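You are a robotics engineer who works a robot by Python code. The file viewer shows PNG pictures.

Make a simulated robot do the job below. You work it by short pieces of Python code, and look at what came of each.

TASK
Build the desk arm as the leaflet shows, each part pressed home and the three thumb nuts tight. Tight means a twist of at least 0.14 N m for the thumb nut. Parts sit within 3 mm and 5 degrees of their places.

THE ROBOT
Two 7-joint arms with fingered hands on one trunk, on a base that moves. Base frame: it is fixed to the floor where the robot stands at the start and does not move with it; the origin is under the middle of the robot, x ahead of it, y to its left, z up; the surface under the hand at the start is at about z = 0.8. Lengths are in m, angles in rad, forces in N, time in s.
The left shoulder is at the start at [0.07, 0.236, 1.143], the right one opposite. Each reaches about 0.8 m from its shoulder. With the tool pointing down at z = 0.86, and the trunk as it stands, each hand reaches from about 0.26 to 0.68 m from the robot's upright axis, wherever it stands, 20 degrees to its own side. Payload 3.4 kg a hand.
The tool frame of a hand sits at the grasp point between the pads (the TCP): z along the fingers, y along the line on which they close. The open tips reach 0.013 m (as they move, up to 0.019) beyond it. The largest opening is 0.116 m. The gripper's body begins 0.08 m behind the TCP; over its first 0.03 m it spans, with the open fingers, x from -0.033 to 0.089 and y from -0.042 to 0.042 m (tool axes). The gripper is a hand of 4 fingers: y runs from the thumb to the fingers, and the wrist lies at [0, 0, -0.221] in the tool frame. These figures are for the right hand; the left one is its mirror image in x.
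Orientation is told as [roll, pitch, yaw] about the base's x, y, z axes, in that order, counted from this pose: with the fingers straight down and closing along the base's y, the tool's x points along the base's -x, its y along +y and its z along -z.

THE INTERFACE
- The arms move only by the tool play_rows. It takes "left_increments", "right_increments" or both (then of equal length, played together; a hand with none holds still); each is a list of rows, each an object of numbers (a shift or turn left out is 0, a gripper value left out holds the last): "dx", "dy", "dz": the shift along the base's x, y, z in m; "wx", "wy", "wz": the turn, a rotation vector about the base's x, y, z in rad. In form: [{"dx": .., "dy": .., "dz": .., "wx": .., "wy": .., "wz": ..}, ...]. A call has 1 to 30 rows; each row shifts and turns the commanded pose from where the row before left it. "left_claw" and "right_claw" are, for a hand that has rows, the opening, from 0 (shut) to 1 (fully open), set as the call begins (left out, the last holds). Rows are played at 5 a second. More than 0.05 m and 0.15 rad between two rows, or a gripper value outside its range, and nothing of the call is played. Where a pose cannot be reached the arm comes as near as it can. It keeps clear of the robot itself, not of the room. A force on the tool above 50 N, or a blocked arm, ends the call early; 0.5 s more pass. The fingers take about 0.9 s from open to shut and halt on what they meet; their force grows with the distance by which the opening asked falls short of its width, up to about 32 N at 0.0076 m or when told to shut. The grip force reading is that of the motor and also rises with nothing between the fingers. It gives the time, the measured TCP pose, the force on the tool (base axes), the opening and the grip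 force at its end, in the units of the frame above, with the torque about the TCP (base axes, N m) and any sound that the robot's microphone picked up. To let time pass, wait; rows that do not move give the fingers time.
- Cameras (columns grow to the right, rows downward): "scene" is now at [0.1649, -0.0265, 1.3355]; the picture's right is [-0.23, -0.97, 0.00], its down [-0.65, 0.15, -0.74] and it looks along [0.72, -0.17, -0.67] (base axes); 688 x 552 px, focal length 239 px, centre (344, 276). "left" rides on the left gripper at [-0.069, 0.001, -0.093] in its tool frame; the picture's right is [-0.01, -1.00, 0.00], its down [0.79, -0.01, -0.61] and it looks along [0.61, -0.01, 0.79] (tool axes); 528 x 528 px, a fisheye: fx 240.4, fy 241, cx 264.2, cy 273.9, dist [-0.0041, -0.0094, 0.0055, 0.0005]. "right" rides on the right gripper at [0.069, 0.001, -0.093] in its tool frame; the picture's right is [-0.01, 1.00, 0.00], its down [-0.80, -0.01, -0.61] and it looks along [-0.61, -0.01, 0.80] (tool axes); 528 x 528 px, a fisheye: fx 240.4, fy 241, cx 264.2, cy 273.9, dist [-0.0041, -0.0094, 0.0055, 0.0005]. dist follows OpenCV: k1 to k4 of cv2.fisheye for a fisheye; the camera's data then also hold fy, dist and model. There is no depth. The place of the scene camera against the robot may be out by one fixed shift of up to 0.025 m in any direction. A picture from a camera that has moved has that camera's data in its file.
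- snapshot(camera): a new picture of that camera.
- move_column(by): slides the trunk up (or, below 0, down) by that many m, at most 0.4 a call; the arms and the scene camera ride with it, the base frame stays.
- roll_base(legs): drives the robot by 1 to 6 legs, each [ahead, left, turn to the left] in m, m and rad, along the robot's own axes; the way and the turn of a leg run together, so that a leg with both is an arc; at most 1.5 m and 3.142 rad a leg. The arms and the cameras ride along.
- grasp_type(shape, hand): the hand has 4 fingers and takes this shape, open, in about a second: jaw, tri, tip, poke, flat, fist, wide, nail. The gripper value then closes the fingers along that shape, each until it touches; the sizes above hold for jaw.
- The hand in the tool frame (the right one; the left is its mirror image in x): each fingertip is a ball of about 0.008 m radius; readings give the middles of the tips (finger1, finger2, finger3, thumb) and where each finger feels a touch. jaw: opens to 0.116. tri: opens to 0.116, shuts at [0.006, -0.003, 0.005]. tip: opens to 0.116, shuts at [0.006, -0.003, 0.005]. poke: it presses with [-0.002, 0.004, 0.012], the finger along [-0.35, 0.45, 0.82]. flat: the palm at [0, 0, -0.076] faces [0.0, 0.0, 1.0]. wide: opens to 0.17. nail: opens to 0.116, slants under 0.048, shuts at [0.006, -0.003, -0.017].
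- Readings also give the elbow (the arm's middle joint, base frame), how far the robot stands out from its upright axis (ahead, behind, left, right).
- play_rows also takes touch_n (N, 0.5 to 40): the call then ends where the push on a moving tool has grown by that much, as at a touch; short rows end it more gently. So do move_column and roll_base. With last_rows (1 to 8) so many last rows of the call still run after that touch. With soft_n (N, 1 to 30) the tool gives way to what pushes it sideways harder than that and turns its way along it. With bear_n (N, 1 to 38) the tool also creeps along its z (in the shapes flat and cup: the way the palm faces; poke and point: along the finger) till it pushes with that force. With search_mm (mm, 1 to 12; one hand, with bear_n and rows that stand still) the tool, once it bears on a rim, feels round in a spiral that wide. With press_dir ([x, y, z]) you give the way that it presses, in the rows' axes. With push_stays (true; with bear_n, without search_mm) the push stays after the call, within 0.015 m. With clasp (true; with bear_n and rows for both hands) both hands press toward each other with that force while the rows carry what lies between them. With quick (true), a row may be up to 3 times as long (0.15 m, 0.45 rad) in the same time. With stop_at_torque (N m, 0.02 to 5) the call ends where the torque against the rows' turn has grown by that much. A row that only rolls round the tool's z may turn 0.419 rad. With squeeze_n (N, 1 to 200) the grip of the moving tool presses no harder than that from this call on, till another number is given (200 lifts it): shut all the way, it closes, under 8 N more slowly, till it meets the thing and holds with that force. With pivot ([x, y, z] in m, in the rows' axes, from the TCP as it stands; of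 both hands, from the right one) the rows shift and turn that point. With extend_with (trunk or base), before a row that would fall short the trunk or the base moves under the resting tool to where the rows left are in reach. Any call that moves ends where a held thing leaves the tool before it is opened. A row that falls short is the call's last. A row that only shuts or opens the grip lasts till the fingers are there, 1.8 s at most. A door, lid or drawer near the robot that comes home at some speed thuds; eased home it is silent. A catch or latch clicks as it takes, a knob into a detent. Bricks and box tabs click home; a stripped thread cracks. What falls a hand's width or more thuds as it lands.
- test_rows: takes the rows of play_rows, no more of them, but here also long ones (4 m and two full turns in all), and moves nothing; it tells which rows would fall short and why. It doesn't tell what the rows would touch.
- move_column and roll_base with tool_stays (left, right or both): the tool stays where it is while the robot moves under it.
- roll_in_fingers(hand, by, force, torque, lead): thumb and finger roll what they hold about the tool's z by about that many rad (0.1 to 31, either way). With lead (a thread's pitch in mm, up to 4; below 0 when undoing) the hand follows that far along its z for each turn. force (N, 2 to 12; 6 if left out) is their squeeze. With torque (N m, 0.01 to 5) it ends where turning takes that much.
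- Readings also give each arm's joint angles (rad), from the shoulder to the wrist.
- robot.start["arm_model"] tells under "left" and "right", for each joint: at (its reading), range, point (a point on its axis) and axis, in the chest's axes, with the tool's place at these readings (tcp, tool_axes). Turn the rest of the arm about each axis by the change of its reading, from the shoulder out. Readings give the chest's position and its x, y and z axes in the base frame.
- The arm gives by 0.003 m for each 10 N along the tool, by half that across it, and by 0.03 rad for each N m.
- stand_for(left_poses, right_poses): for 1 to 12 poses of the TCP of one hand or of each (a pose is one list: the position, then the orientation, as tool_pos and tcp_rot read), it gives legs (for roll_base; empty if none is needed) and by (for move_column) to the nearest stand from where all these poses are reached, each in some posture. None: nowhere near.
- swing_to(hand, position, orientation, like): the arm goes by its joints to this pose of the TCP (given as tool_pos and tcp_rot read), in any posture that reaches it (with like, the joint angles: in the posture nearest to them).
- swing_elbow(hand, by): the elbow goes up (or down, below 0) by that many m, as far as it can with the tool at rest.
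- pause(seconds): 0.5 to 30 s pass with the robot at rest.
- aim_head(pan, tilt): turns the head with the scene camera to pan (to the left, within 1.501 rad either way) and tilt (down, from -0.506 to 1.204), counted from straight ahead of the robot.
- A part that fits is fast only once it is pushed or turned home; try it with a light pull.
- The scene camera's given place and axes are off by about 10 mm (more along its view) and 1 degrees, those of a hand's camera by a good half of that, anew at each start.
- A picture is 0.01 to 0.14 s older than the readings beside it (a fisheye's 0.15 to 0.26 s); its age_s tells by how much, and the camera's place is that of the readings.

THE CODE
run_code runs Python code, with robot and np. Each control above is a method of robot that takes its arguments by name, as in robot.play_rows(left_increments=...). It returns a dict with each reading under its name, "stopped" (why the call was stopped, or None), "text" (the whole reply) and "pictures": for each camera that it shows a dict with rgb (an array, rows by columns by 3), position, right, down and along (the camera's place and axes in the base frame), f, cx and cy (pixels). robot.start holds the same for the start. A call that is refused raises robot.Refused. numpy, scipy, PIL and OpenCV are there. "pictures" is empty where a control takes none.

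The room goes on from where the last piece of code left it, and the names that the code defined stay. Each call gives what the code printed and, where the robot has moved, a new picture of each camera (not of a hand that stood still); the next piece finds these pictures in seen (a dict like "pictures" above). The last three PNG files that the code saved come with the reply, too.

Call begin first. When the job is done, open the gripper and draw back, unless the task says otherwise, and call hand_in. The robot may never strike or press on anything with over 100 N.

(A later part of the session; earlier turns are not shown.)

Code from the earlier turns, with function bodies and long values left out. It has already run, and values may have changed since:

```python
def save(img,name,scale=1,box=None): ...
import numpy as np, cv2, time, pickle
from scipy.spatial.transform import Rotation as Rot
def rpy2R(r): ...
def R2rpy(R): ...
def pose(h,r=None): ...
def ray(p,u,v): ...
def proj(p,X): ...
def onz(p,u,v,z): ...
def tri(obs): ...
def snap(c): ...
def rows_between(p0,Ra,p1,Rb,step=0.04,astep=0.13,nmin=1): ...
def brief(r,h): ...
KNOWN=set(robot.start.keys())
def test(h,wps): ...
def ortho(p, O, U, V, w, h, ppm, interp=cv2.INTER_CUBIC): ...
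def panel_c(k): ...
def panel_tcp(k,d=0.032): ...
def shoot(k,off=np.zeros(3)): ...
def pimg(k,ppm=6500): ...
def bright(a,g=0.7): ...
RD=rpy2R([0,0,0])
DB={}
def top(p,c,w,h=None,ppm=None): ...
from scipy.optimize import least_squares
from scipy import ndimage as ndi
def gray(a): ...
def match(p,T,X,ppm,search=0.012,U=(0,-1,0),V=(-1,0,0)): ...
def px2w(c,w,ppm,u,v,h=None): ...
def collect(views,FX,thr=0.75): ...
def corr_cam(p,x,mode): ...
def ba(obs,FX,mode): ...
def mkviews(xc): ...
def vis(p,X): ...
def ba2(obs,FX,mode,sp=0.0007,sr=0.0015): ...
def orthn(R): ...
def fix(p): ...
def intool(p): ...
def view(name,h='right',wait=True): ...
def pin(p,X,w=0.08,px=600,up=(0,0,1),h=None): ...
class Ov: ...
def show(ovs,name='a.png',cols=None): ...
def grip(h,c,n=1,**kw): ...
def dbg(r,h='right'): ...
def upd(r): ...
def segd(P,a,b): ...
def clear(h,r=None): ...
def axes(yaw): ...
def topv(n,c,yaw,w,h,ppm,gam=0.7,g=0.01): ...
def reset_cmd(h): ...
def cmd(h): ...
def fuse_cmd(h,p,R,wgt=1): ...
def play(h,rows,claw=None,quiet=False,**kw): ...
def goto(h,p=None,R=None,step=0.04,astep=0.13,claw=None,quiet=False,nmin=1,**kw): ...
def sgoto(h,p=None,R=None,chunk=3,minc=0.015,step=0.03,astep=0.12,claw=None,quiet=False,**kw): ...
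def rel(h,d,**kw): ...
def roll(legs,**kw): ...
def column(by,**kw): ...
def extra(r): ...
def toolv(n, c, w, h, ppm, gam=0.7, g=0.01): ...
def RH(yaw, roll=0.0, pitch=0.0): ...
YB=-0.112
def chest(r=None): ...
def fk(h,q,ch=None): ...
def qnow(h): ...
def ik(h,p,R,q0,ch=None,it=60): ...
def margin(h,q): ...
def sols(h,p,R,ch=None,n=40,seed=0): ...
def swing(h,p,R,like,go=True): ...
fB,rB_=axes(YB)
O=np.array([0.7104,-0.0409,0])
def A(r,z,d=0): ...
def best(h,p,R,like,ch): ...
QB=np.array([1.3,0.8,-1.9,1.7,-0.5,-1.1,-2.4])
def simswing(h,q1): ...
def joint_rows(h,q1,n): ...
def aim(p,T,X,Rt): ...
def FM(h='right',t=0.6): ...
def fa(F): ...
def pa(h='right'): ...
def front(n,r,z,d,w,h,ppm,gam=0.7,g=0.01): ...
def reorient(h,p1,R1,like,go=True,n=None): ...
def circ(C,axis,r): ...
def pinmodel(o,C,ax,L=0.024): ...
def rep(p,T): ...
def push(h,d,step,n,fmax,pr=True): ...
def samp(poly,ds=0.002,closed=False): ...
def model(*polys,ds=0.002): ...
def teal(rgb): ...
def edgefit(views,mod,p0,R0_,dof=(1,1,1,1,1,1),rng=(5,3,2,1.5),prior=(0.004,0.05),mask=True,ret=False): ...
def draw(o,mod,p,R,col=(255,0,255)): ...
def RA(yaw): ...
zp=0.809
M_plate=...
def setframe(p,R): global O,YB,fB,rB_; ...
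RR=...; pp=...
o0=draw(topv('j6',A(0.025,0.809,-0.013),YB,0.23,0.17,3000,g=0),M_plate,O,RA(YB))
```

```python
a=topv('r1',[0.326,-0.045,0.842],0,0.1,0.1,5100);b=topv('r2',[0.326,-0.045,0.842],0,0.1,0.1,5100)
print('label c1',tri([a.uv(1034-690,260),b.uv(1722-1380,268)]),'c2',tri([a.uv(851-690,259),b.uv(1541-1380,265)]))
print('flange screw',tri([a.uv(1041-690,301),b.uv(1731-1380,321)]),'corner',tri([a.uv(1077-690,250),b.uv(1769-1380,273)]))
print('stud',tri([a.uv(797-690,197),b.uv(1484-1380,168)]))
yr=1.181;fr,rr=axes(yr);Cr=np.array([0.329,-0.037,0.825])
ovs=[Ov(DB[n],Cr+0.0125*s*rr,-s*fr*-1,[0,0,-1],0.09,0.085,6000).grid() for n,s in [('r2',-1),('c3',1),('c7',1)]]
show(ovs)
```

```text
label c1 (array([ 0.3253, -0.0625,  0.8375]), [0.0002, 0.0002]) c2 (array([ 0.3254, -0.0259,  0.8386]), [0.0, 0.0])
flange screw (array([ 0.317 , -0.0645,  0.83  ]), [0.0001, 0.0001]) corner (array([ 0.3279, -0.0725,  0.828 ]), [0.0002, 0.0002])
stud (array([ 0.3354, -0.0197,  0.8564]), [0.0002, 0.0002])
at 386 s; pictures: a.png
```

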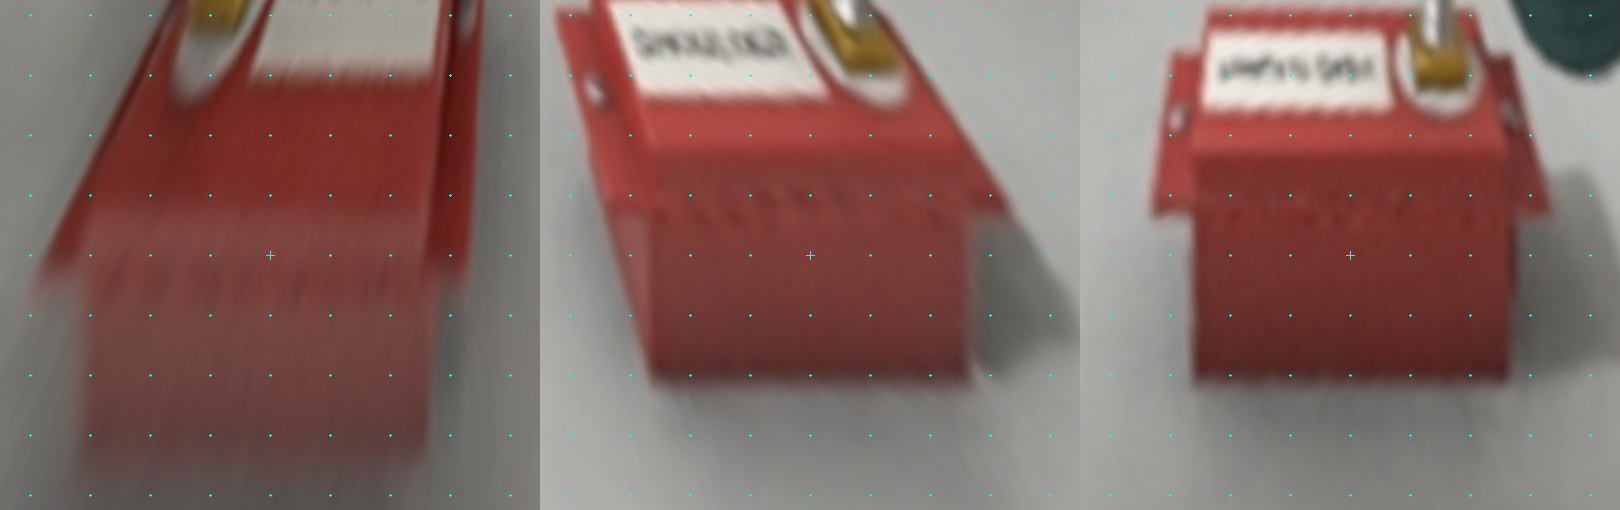

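```python
yr=1.181;fr,rr=axes(yr);Rr=rpy2R([0,0,yr-np.pi])
sgoto('right',[0.33,-0.06,0.92],rpy2R([0,0,-1.0]),quiet=True,claw=0.38,chunk=5)
sgoto('right',[0.327,-0.039,0.885],Rr); view('r3')
Cr=np.array([0.327,-0.039,0.8385])
show([topv(n,Cr,yr,0.05,0.085,10000,g=0.005) for n in ['r1','r2','r3']])
```

```text
t=391.8 right p=[0.3257, -0.0387, 0.8858] rpy=[0.0, 0.0, -1.965] F=[0.3, 0.7, -0.6] M=[0.0, 0.01, 0.03] w=0.0446 g=0.1 stop=None right zturn: [1.222, -4.712] {'up': 0.36, 'fore': 0.142, 'hand': 0.078, 'cam': 0.068, 'ez': 0.239, 'wz': 0.251}
at 392 s; pictures: scene, right, a.png
```

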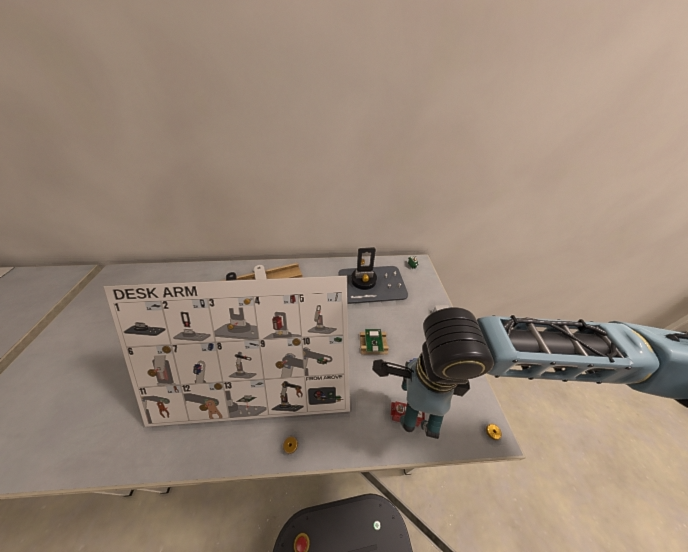

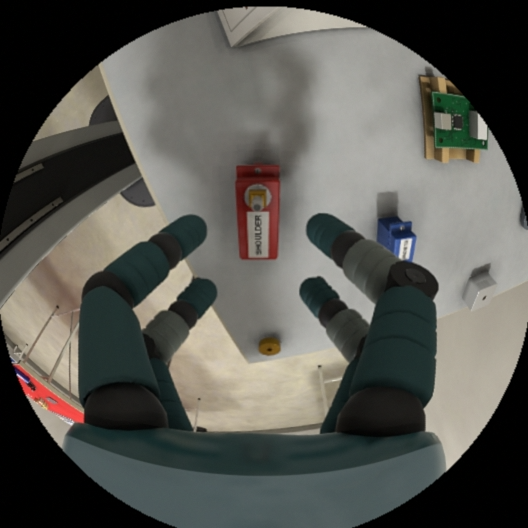

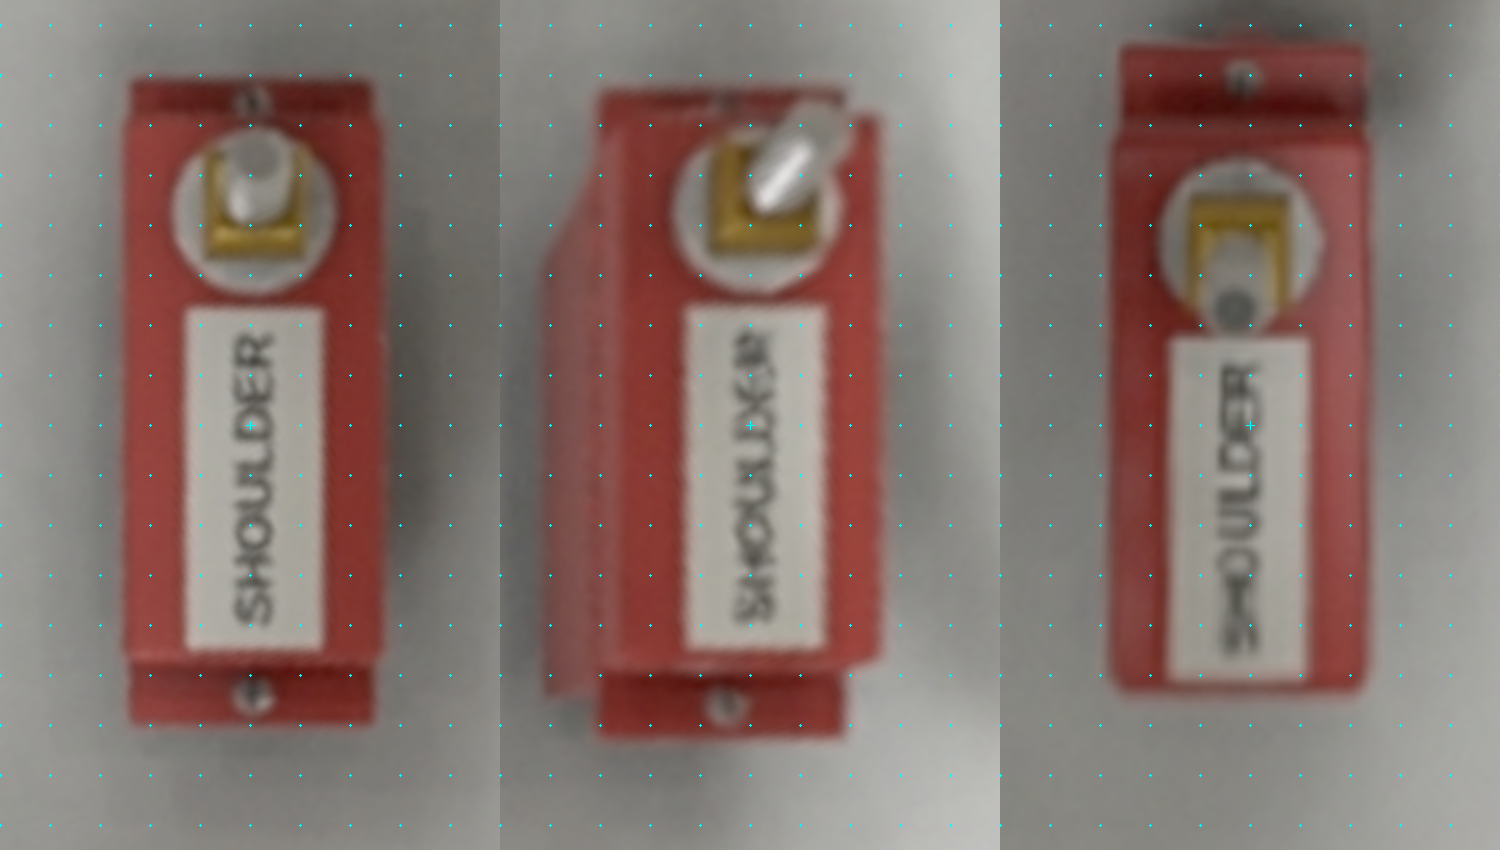

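```python
def rect(x0,x1,y0,y1,z): return [[x0,y0,z],[x1,y0,z],[x1,y1,z],[x0,y1,z],[x0,y0,z]]
M_red=model(rect(-0.026,0.0083,-0.007,0.007,0),[[-0.026,-0.0128,0],[0.026,-0.0128,0]],[[-0.026,0.0128,0],[0.026,0.0128,0]],circ([0.0182,0,-0.0005],[0,0,1],0.0082)[::2].tolist(),ds=0.0015)
Cr0=Cr+0.0035*fr
for vs in [['r1'],['r2'],['r3'],['r1','r2','r3'],['r1','r3','c1','c3','v1']]:
    pp,RR=edgefit([DB[n] for n in vs],M_red,Cr0,Rr,(1,1,1,0,0,1),rng=(6,4,3,2,1.5))
pp,RR=edgefit([DB['r3']],M_red,Cr0,Rr,(1,1,1,0,0,1),rng=(6,4,3,2,1.5))
P1,R1=aim(DB['r3'],[0,0,0.0012],pp,RR)
goto('right',P1+[0,0,0.012],R1,step=0.012,quiet=True,claw=0.33); p=view('r4')
pp,RR=edgefit([p],M_red,pp,RR,(1,1,1,0,0,1)); print(pp)
show([draw(pin(p,pp,0.08,700,up=fr),M_red,pp,RR)])
```

```text
fit dx [-0.14  0.25  0.25] mm rot [0.   0.   0.01] deg n 157 / 157 med px 0.32
fit dx [0.35 0.79 1.2 ] mm rot [ 0.    0.   -0.15] deg n 157 / 157 med px 0.17
fit dx [-2.25 -1.   -2.34] mm rot [0.   0.   0.33] deg n 157 / 157 med px 0.3
fit dx [-0.26  0.07 -0.58] mm rot [ 0.    0.   -0.03] deg n 461 / 471 med px 0.4
fit dx [-0.81  0.1  -3.06] mm rot [0.   0.   0.07] deg n 776 / 785 med px 0.34
fit dx [-2.25 -1.   -2.34] mm rot [0.   0.   0.33] deg n 157 / 157 med px 0.3
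fit dx [-1.18  0.48  1.52] mm rot [ 0.    0.   -0.57] deg n 154 / 157 med px 0.31
[ 0.3265 -0.0387  0.8393]
at 394 s; pictures: scene, right, a.png
```

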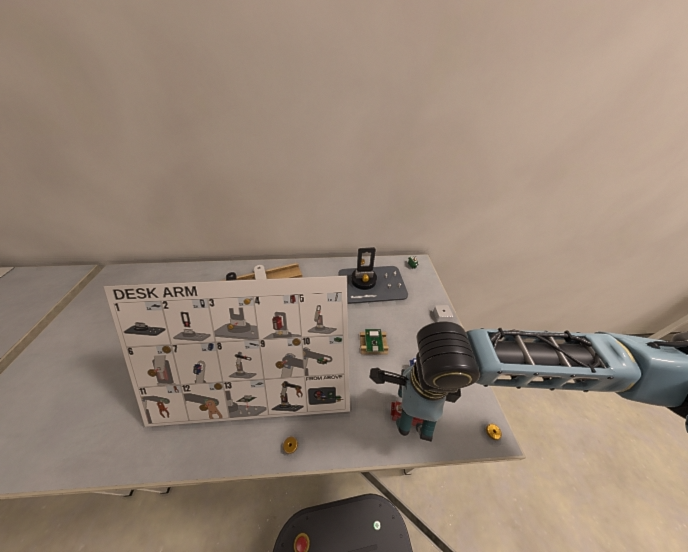

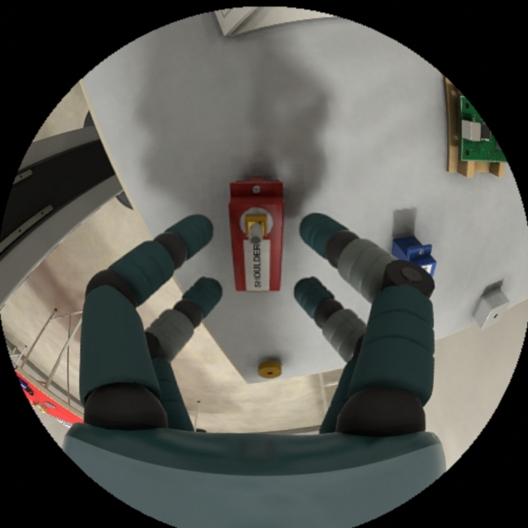

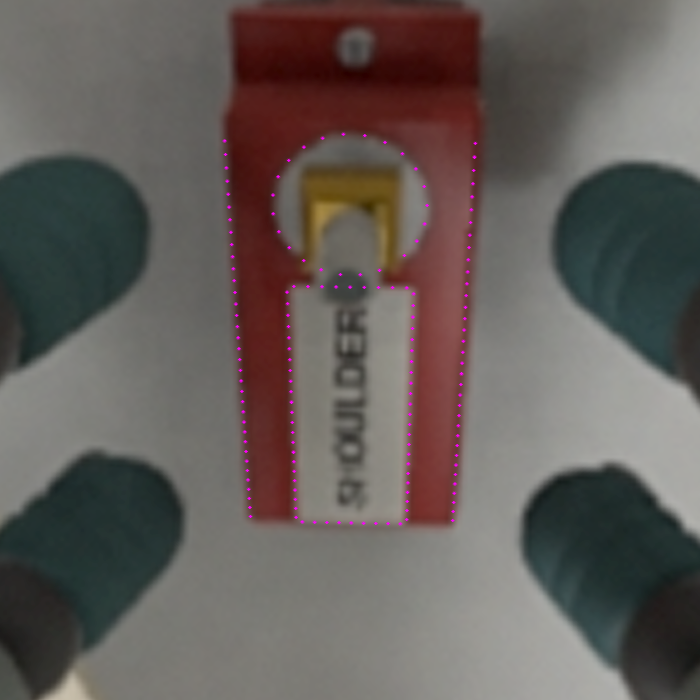

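```python
pp2=pp+0.0008*fr+[0,0,0.0008]
P1,R1=aim(DB['r4'],[0,0,0.0005],pp2,RR)
goto('right',P1,R1,step=0.004,touch_n=3,quiet=True)
r=grip('right',0.0,n=3,squeeze_n=24); print(r['right_fingertips']); view('r5')
rel('right',[0,0,0.024],step=0.008,quiet=True); rel('right',[0,-0.02,0.05]); p=view('r6')
def infit(n,mod,p0,R0_=np.eye(3),dof=(1,1,1,1,1,1),**kw):
    pp,RR=edgefit([intool(DB[n])],mod,np.array(p0,float),R0_,dof,**kw); print('  in tool',np.round(pp*1000,1),np.round(np.degrees(Rot.from_matrix(RR).as_rotvec()),2)); return pp,RR
t5=infit('r5',M_red,[0,0,0.0005]);t6=infit('r6',M_red,[0,0,0.0005])
def box(o,p,R,x0,x1,y0,y1,z0,z1,col=(0,255,255)):
    for z in (z0,z1): o.line(p+np.array(rect(x0,x1,y0,y1,z))@R.T,col)
    for x in (x0,x1):
        for y in (y0,y1): o.line(p+np.array([[x,y,z0],[x,y,z1]])@R.T,col,False)
    return o
ovs=[]
for n,t in [('r5',t5),('r6',t6)]:
    o=draw(pin(intool(DB[n]),[0.005,0,0.01],0.085,700,up=(1,0,0)),M_red,*t); box(o,*t,-0.027,0.027,-0.0128,0.0128,0,0.039);ovs.append(o)
show(ovs)
```

```text
t=396.5 right p=[0.3289, -0.0386, 0.8397] rpy=[-0.002, 0.0, -1.963] F=[-0.1, -0.2, 0.1] M=[0.02, 0.04, 0.03] w=0.0224 g=24.1 stop=None left_mean force: [0.03, -0.34, -0.08] | right_mean force: [-0.2, -0.04, 0.07] | right_touch: [[0.019, 0.0138, 0.004], [-0.0191, 0.0138, 0.0041], [-0.0184, -0.0118, 0.0041], [0.019, -0.0119, 0.0044]] | right zturn: [1.745, -4.887]
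[[0.0195, 0.0187, 0.0038], [-0.0188, 0.0196, 0.0042], [-0.0191, -0.0159, 0.0042], [0.0198, -0.0166, 0.0039]]
t=399.3 right p=[0.3296, -0.0578, 0.915] rpy=[0.0, 0.002, -1.961] F=[0.4, 0.4, -1.1] M=[0.0, -0.01, -0.02] w=0.0225 g=24.4 stop=None right_touch: [[0.0192, 0.0146, 0.0042], [-0.0183, 0.0138, 0.0034], [-0.019, -0.0117, 0.0035], [0.0193, -0.012, 0.0035]] | right zturn: [1.222, -4.712]
fit dx [-0.55  1.69 -0.86] mm rot [ 2.03  1.   -0.43] deg n 123 / 157 med px 0.31
  in tool [-0.6  1.7 -0.4] [ 2.03  1.   -0.43]
fit dx [-0.42  1.66 -1.14] mm rot [ 1.24  0.98 -0.33] deg n 125 / 157 med px 0.35
  in tool [-0.4  1.7 -0.6] [ 1.24  0.98 -0.33]
at 400 s; pictures: scene, right, a.png
```

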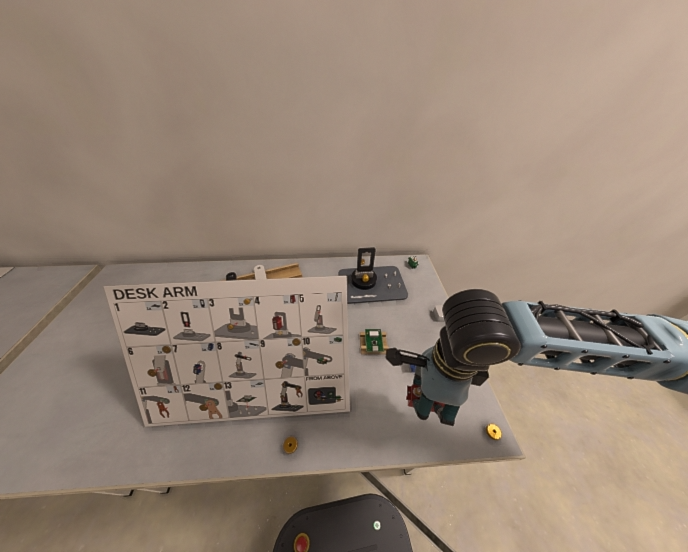

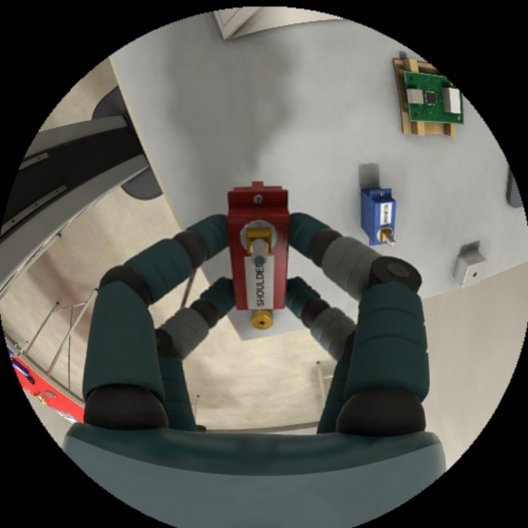

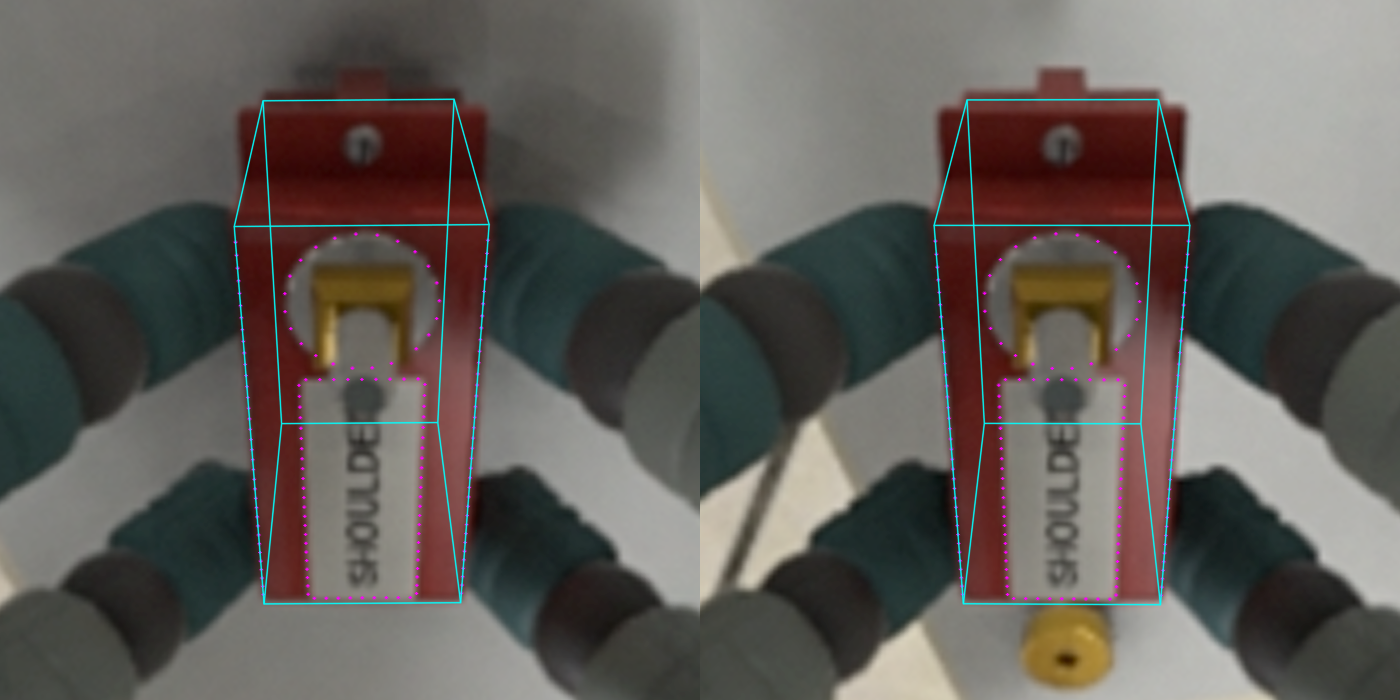

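```python
t6=infit('r6',M_red,[0,0.0015,0.0],dof=(1,1,1,0,0,1))
o=ovs[1]
for nm,uv,xx in [('back L',(966-700,92),0.027),('back R',(1163-700,92),0.027),('rib L',(1039-700,69),0.031),('rib R',(1085-700,69),0.031),('flange L',(938-700,108),0.0335),('flange R',(1187-700,106),0.0335)]:
    X=o.on(*uv,t6[0]+t6[1]@[xx,0,0],t6[1][:,0]); print(nm,np.round(t6[1].T@(X-t6[0])*1000,1))
sgoto('right',[0.45,-0.2,0.98],rpy2R([0,0,-1.0]),quiet=True,chunk=5)
sgoto('right',[0.55,-0.25,0.99],rpy2R([0,0,0]),quiet=True,chunk=5)
reorient('right',[0.64,-0.25,0.99],RH(YB,0.1,0.0),QB)
sgoto('right',A(0.03,0.92,-0.075),RH(YB),quiet=True)
sgoto('right',A(0.0,0.895,-0.065),RH(YB)); p=view('s1')
show([front('s1',0,0.895,-0.0022,0.08,0.11,7000,0.6)])
```

```text
fit dx [-0.96  0.12  0.26] mm rot [ 0.    0.   -0.36] deg n 129 / 157 med px 0.33
  in tool [-1.   1.6  0.3] [ 0.    0.   -0.36]
back L [ 27.  -14.5  44.7]
back R [27.  13.2 45.1]
rib L [31.  -4.  42.1]
rib R [31.   2.2 42.1]
flange L [ 33.5 -14.4  17.1]
flange R [33.5 13.9 18.3]
q1 [ 1.39  1.28 -1.98  1.83 -0.8  -0.85 -2.27] err 0.0
leaf 0.143 asm 0.236 wrist z 0.989 every row is in reach
t=415.1 right p=[0.641, -0.2506, 0.9903] rpy=[-1.584, 1.475, 1.49] F=[0.2, -0.3, -0.3] M=[-0.02, 0.0, 0.0] w=0.0217 g=24.1 stop=None right_touch: [[0.019, 0.0127, 0.0041], [-0.0192, 0.0142, 0.0042], [-0.0182, -0.0119, 0.0042], [0.0186, -0.0132, 0.0039]] | right zturn: [5.411, -0.873]
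[ 1.55   1.269 -2.175  1.841 -0.787 -0.888 -2.234]
t=419.7 right p=[0.6616, -0.0349, 0.8947] rpy=[1.54, 1.568, -1.671] F=[-0.8, -0.1, -0.8] M=[0.0, 0.02, -0.01] w=0.0221 g=24.5 stop=None right_touch: [[0.0187, 0.0131, 0.0045], [-0.019, 0.0142, 0.0049], [-0.0176, -0.0116, 0.0045], [0.0188, -0.013, 0.0045]] | right zturn: [6.109, -0.873] {'up': 0.259, 'fore': 0.037, 'hand': 0.037, 'cam': 0.117, 'ez': 0.219, 'wz': 0.039}
at 420 s; pictures: scene, right, a.png
```

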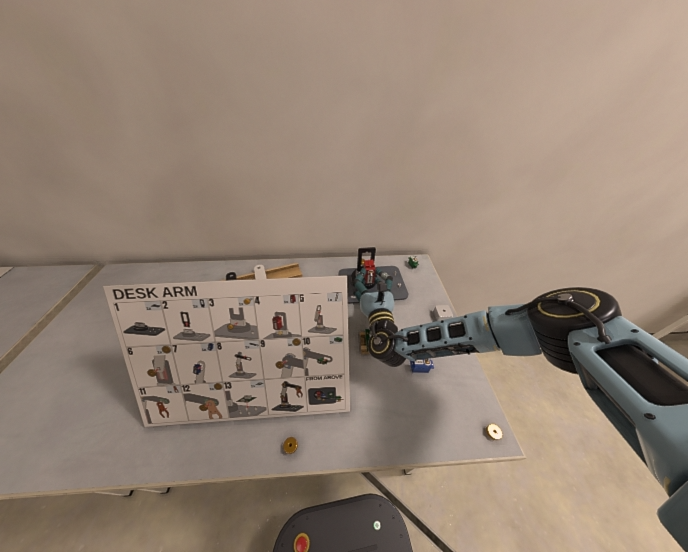

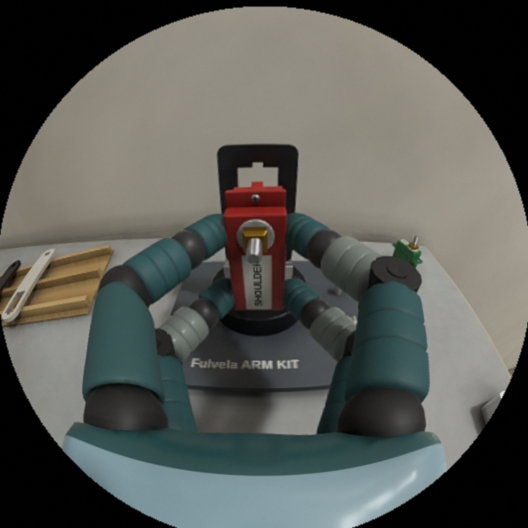

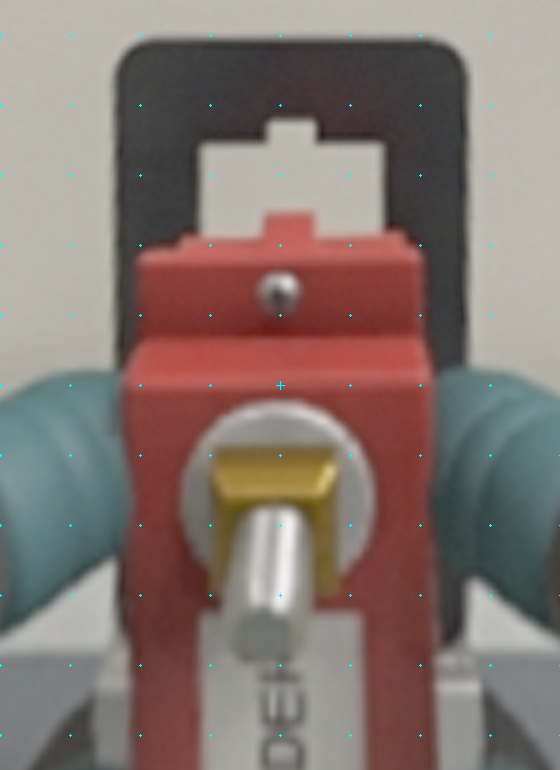

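```python
df=-0.0025
M_post=model([[-0.0256,df,0.862],[-0.0256,df,0.936]],[[0.0256,df,0.862],[0.0256,df,0.936]],[[-0.0125,df,0.9283],[-0.0045,df,0.9283]],[[0.0045,df,0.9283],[0.0125,df,0.9283]],
   [[-0.0136,-df,0.877],[-0.0136,-df,0.927]],[[0.0136,-df,0.877],[0.0136,-df,0.927]],[[-0.018,-df,0.9432],[0.018,-df,0.9432]],ds=0.0015)
M_plateB=model([[-0.058,0.0627,zp],[0.108,0.0627,zp]],[[0.1303,0.04,zp],[0.1303,-0.066,zp]],[[-0.0797,0.04,zp],[-0.0797,-0.066,zp]],ds=0.003)
Oold=np.array([0.7104,-0.0409,0])
for n in ['q1','i1','i2']: edgefit([DB[n]],M_post,Oold,RA(-0.112),(1,1,1,0,1,0))
for n in ['j5','j6','s1']: edgefit([DB[n]],M_plateB,O,RA(YB),(1,1,0,0,0,1))
def upper(mod,zmin): k=mod[0][:,2]>zmin; return mod[0][k],mod[1][k]
pp,RR=edgefit([DB['s1']],upper(M_post,0.917),O+0.003*fB,RA(YB),(1,0,1,0,0,0))
t=infit('s1',M_red,[-0.001,0.001,0.0003],dof=(1,1,1,0,0,1))
show([draw(front('s1',0,0.915,0.0,0.07,0.07,9000,0.6,0),M_post,pp,RR),draw(topv('s1',A(0.025,0.809,-0.013),YB,0.23,0.17,3000,g=0),M_plate,O+0.003*fB,RA(YB))])
```

```text
fit dx [-0.37 -1.76 -0.1 ] mm rot [0.   0.04 0.  ] deg n 198 / 198 med px 0.08
fit dx [ 0.29 -1.37  0.21] mm rot [0.   0.02 0.  ] deg n 198 / 198 med px 0.13
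fit dx [-0.77 -1.21  0.58] mm rot [0.   0.08 0.  ] deg n 198 / 198 med px 0.13
fit dx [-0.05  2.73  0.  ] mm rot [ 0.    0.   -0.05] deg n 77 / 125 med px 0.11
fit dx [0.02 3.84 0.  ] mm rot [0.   0.   0.17] deg n 79 / 125 med px 0.13
fit dx [0.7  4.93 0.  ] mm rot [0.   0.   0.05] deg n 51 / 125 med px 0.17
fit dx [1.5  0.   0.58] mm rot [0. 0. 0.] deg n 74 / 74 med px 0.14
fit dx [ 0.96 -0.35 -0.97] mm rot [ 0.    0.   -1.04] deg n 111 / 157 med px 0.33
  in tool [-0.   0.7 -0.7] [ 0.    0.   -1.04]
at 420 s; pictures: a.png
```

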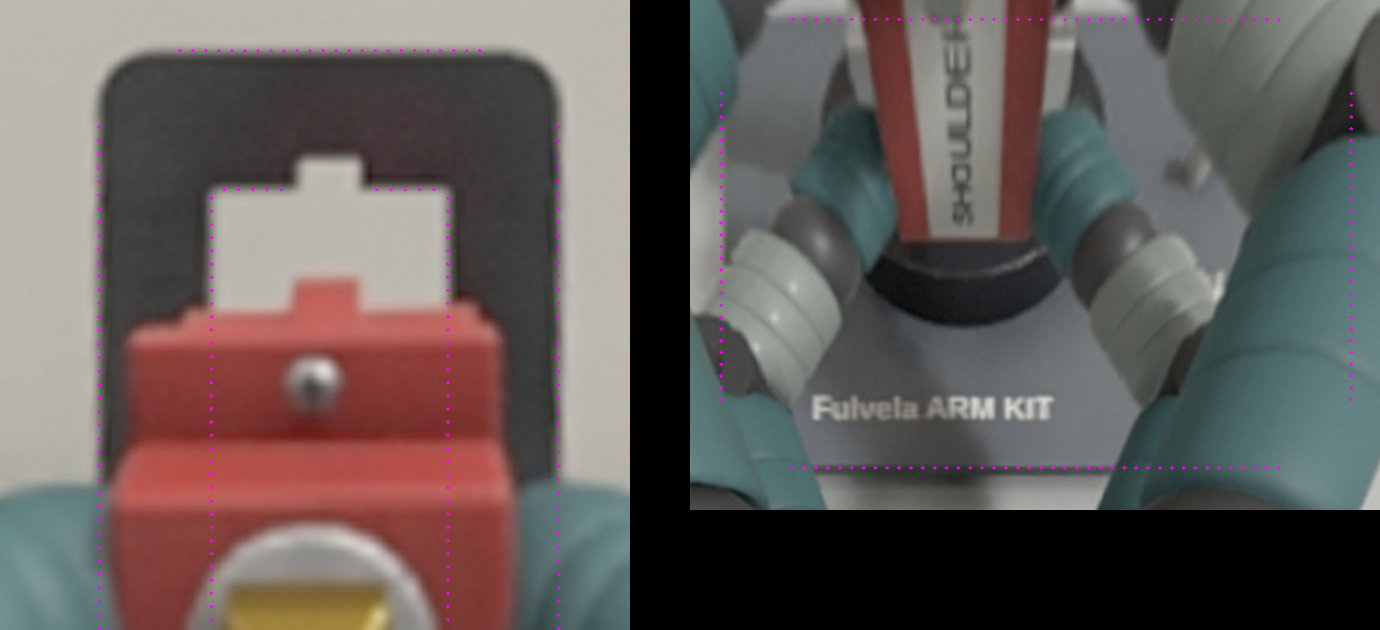

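```python
o=front('s1',0,0.915,0.0,0.07,0.07,9000,0.6,0)
p=DB['s1']
def totool(p,X): return p['fR'].T@(np.asarray(X)-p['fp'])
def ontoolz(o,u,v,z):
    p=o.p; return totool(p,o.on(u,v,p['fp']+p['fR'][:,2]*z,p['fR'][:,2]))
for uv in [(185,310),(474,302),(293,280),(359,278)]: print(np.round(ontoolz(o,*uv,0.0393)*1000,1))
setframe(O+0.0035*fB+0.0003*rB_,RA(YB))
Tb=(ontoolz(o,185,310,0.0393)+ontoolz(o,474,302,0.0393))/2
P1,R1=aim(p,Tb,A(0.0012,0.9283+0.0006-0.0006,-0.0060),RH(YB,0.02))
goto('right',P1,R1,step=0.005,quiet=True,touch_n=3);p=view('s2')
pp,RR=edgefit([p],upper(M_post,0.922),O,RA(YB),(1,0,1,0,0,0))
print(rep(p,Tb))
o=front('s2',0,0.925,-0.003,0.06,0.045,16000,0.6,0.005);show([o])
```

```text
[ 27.9 -12.8  39.3]
[28.6 14.1 39.3]
[30.7 -2.7 39.3]
[30.8  3.4 39.3]
frame [ 0.7303 -0.0391  0.    ] -0.0676
fit dx [1.27 0.   0.06] mm rot [0. 0. 0.] deg n 57 / 58 med px 0.26
[ 0.0005 -0.0061  0.928 ]
at 422 s; pictures: scene, right, a.png
```

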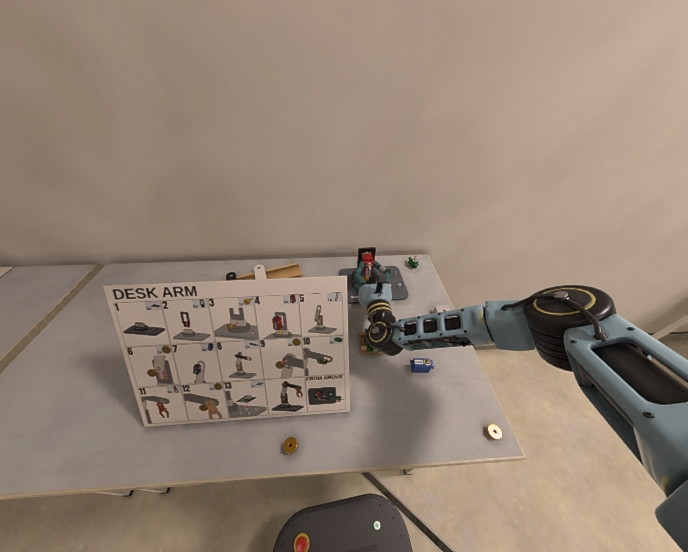

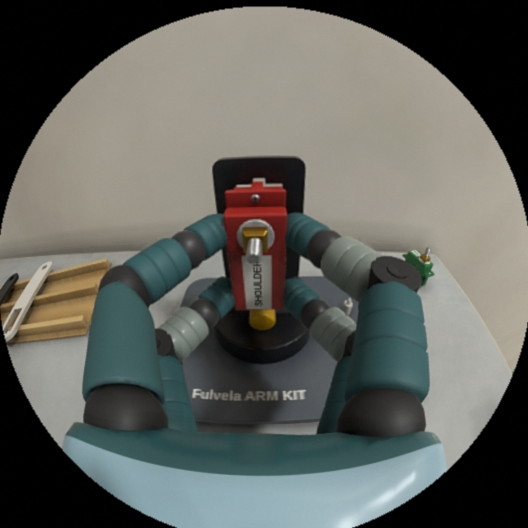

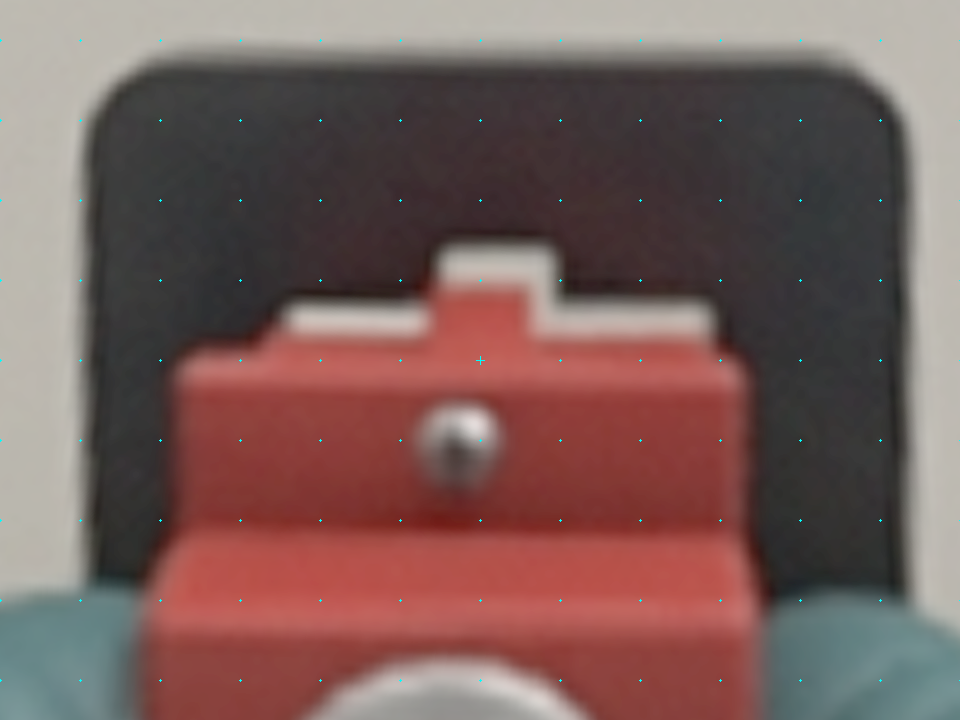

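```python
rel('right',0.001*rB_+[0,0,0.0005],quiet=True)
r=rel('right',0.012*fB,step=0.001,touch_n=3); print(fa(FM()))
p=view('s3');print(rep(p,Tb))
show([front('s3',0,0.925,-0.003,0.06,0.045,12000,0.6,0.005)])
```

```text
t=425.5 right p=[0.6974, -0.038, 0.9003] rpy=[-1.415, 1.553, 1.663] F=[-0.2, 1.3, -1.5] M=[0.03, 0.06, 0.01] w=0.0218 g=23.7 stop=None right_touch: [[0.0183, 0.0134, 0.0042], [-0.019, 0.0141, 0.0041], [-0.0184, -0.0114, 0.0035], [0.0189, -0.0134, 0.0041]] | right zturn: [6.109, -0.873]
[-1.  -0.7 -1.5]
[0.0022 0.0068 0.9288]
at 427 s; pictures: scene, right, a.png
```

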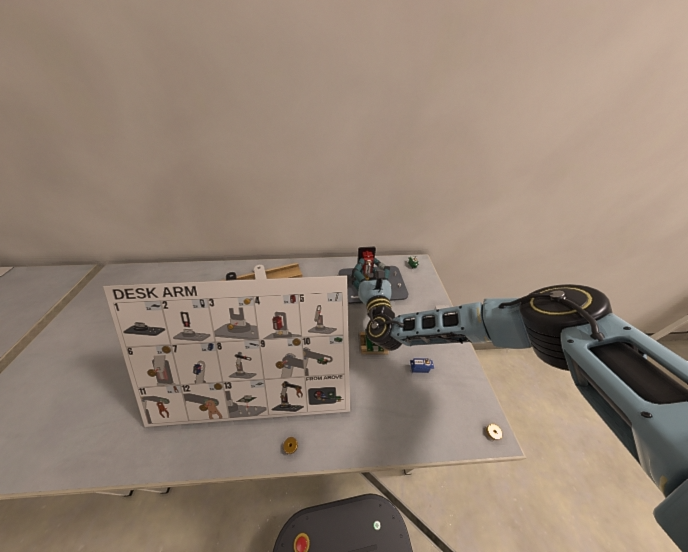

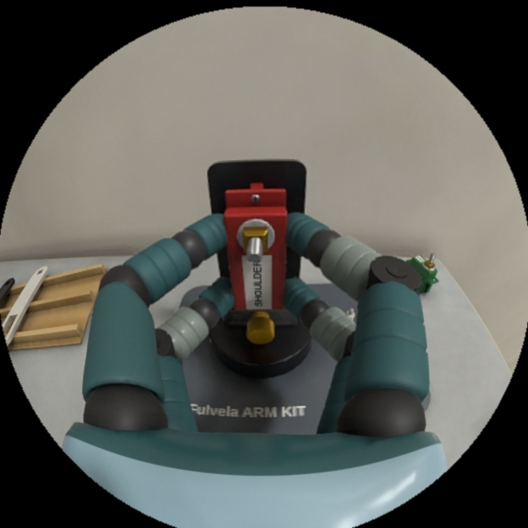

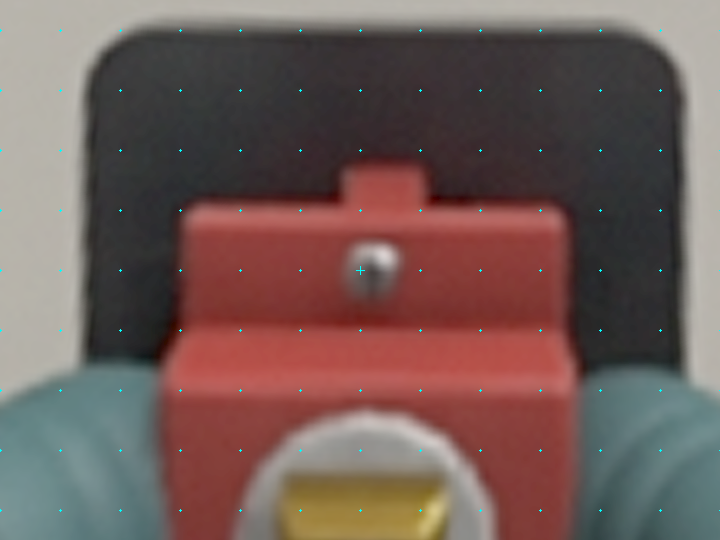

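```python
def insert(h,d,step,n,fmax,F0=np.array([0,0,-0.4]),gain=0.0003,pr=True):
    d=np.asarray(d,float);lat=np.zeros(3)
    for i in range(n):
        r=play(h,[dict(zip(['dx','dy','dz'],map(float,d*step+lat)))]+[{}]*3,quiet=True)
        F=np.array(r.get(h+'_mean force',r[h+'_wrist_force']))-F0
        Fl=F-(F@d)*d;lat=np.clip(gain*np.sign(Fl)*np.maximum(np.abs(Fl)-0.4,0),-0.0006,0.0006)
        ex=[l for l in r['text'].split('\n') if l.split(':')[0] not in KNOWN and not any(s in l for s in ['mean force','_touch','joints allow'])]
        if pr: print(i,pa(h),fa(F),r[h+'_moment'],ex or '',r['stopped'] or '')
        if -F@d>fmax or r['stopped']: break
    return r
r=insert('right',fB,0.0015,20,8); print(extra(r))
p=view('s4');print(rep(p,Tb))
show([front('s4',0,0.925,-0.003,0.06,0.045,12000,0.6,0.005)])
```

```text
0 [ 0.0003 -0.0301  0.901 ] [-0.8 -0.9 -1.1] [0.0, 0.05, 0.03]  
1 [ 0.0016 -0.0293  0.901 ] [-0.4 -0.3 -1. ] [0.0, 0.03, 0.03]  
2 [ 0.0006 -0.0283  0.9006] [ 0.1  0.  -0.9] [0.01, 0.02, 0.01]  
3 [ 0.     -0.0265  0.8996] [-0.1  0.4 -0.5] [-0.01, 0.01, -0.02]  
4 [-0.0001 -0.0249  0.9001] [-0.1  0.2 -0.4] [0.02, 0.0, 0.01]  
5 [ 0.0006 -0.0235  0.901 ] [-0.5  0.  -0.3] [0.02, 0.0, 0.03]  
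6 [ 0.0005 -0.0216  0.9004] [-0.6 -0.2 -0.2] [0.0, 0.0, 0.01]  
7 [ 0.0017 -0.0195  0.8998] [-0.4 -0.1 -0.7] [0.01, 0.02, 0.01]  
8 [ 0.0007 -0.0187  0.8991] [-0.9  0.2 -0.9] [0.0, 0.01, 0.01]  
9 [ 0.0012 -0.0175  0.8997] [-0.4 -0.  -1. ] [0.01, 0.03, 0.05]  
10 [ 0.0007 -0.0167  0.9003] [-0.6 -0.2 -0.7] [0.02, 0.03, 0.01]  
11 [ 0.0002 -0.0146  0.8993] [ 0.1 -1.2  0.4] [0.01, 0.06, 0.0]  
12 [ 0.0003 -0.0144  0.8994] [ 0.1 -3.9  0.2] [0.02, 0.11, 0.01]  
13 [ 0.0003 -0.0143  0.8994] [ 0.  -6.8  0.1] [0.03, 0.2, 0.0]  
14 [ 0.0003 -0.0142  0.8994] [ 0.1 -8.9  0.3] [0.02, 0.2, 0.01]  
left_mean force: [-0.15, 0.32, 0.09] | right_mean force: [-8.9, 0.55, -0.14] | right_touch: [[0.0191, 0.0134, 0.0039], [-0.0193, 0.0156, 0.0047], [-0.0194, -0.0136, 0.0052], [0.0192, -0.0127, 0.0038]] | right zturn: [5.934, -0.873]
[0.0018 0.0253 0.9278]
at 441 s; pictures: scene, right, a.png
```

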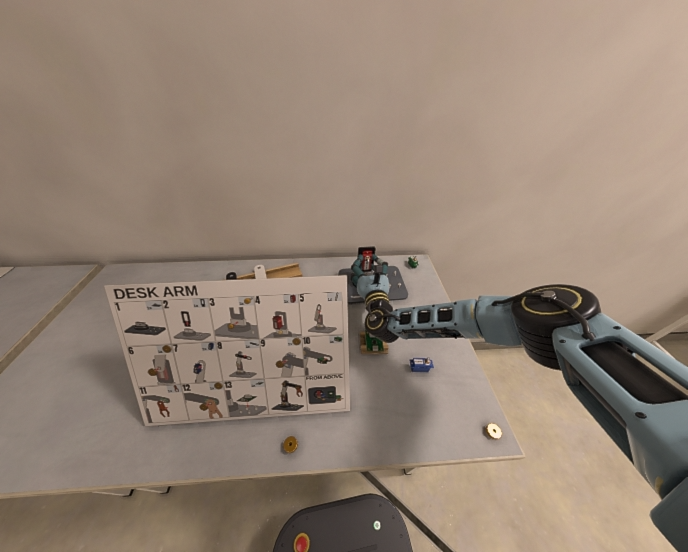

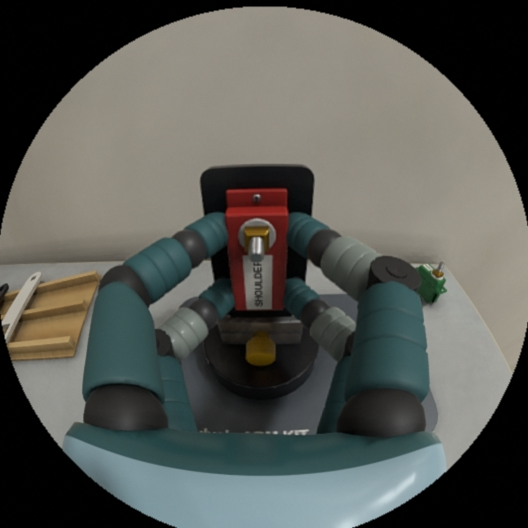

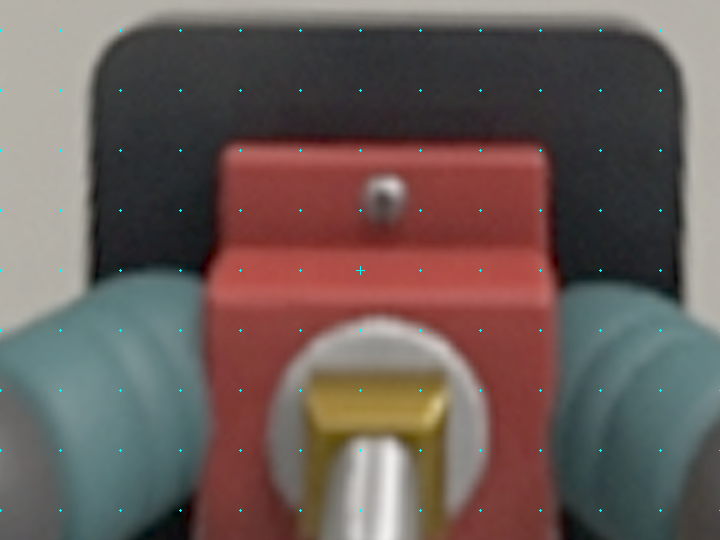

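```python
rel('right',-0.004*fB,step=0.002,quiet=True); print(fa(FM()))
grip('right',0.36,n=2,quiet=True)
sgoto('right',cmd('right')[0]-0.05*fB,RH(YB),quiet=True,step=0.012); view('s5')
# side view from the right
Rs=RH(YB+0.0,np.pi/2,0)
sgoto('right',A(0.05,0.92,-0.06),RH(YB,0.8),quiet=True,chunk=4)
sgoto('right',A(0.09,0.91,-0.02),RH(YB,np.pi/2),claw=0.5); view('s6')
def side(n,r,z,d,w,h,ppm,gam=0.7,g=0.01):
    o=Ov(DB[n],A(r,z,d),fB,[0,0,-1],w,h,ppm,gam); return o.grid(g) if g else o
show([front('s5',0,0.895,-0.003,0.08,0.12,6000,0.6),pin(DB['s6'],A(0,0.895,0),0.12,720)])
```

```text
[ 0.2 -3.  -0.8]
t=451.8 right p=[0.7043, -0.1278, 0.9104] rpy=[-1.571, -0.001, 1.5] F=[0.1, -0.8, 0.5] M=[0.01, 0.01, -0.02] w=0.0569 g=0.1 stop=None right zturn: [6.283, -2.443] {'up': 0.315, 'fore': 0.132, 'hand': 0.132, 'cam': 0.279, 'ez': 0.203, 'wz': 0.054}
at 452 s; pictures: scene, right, a.png
```

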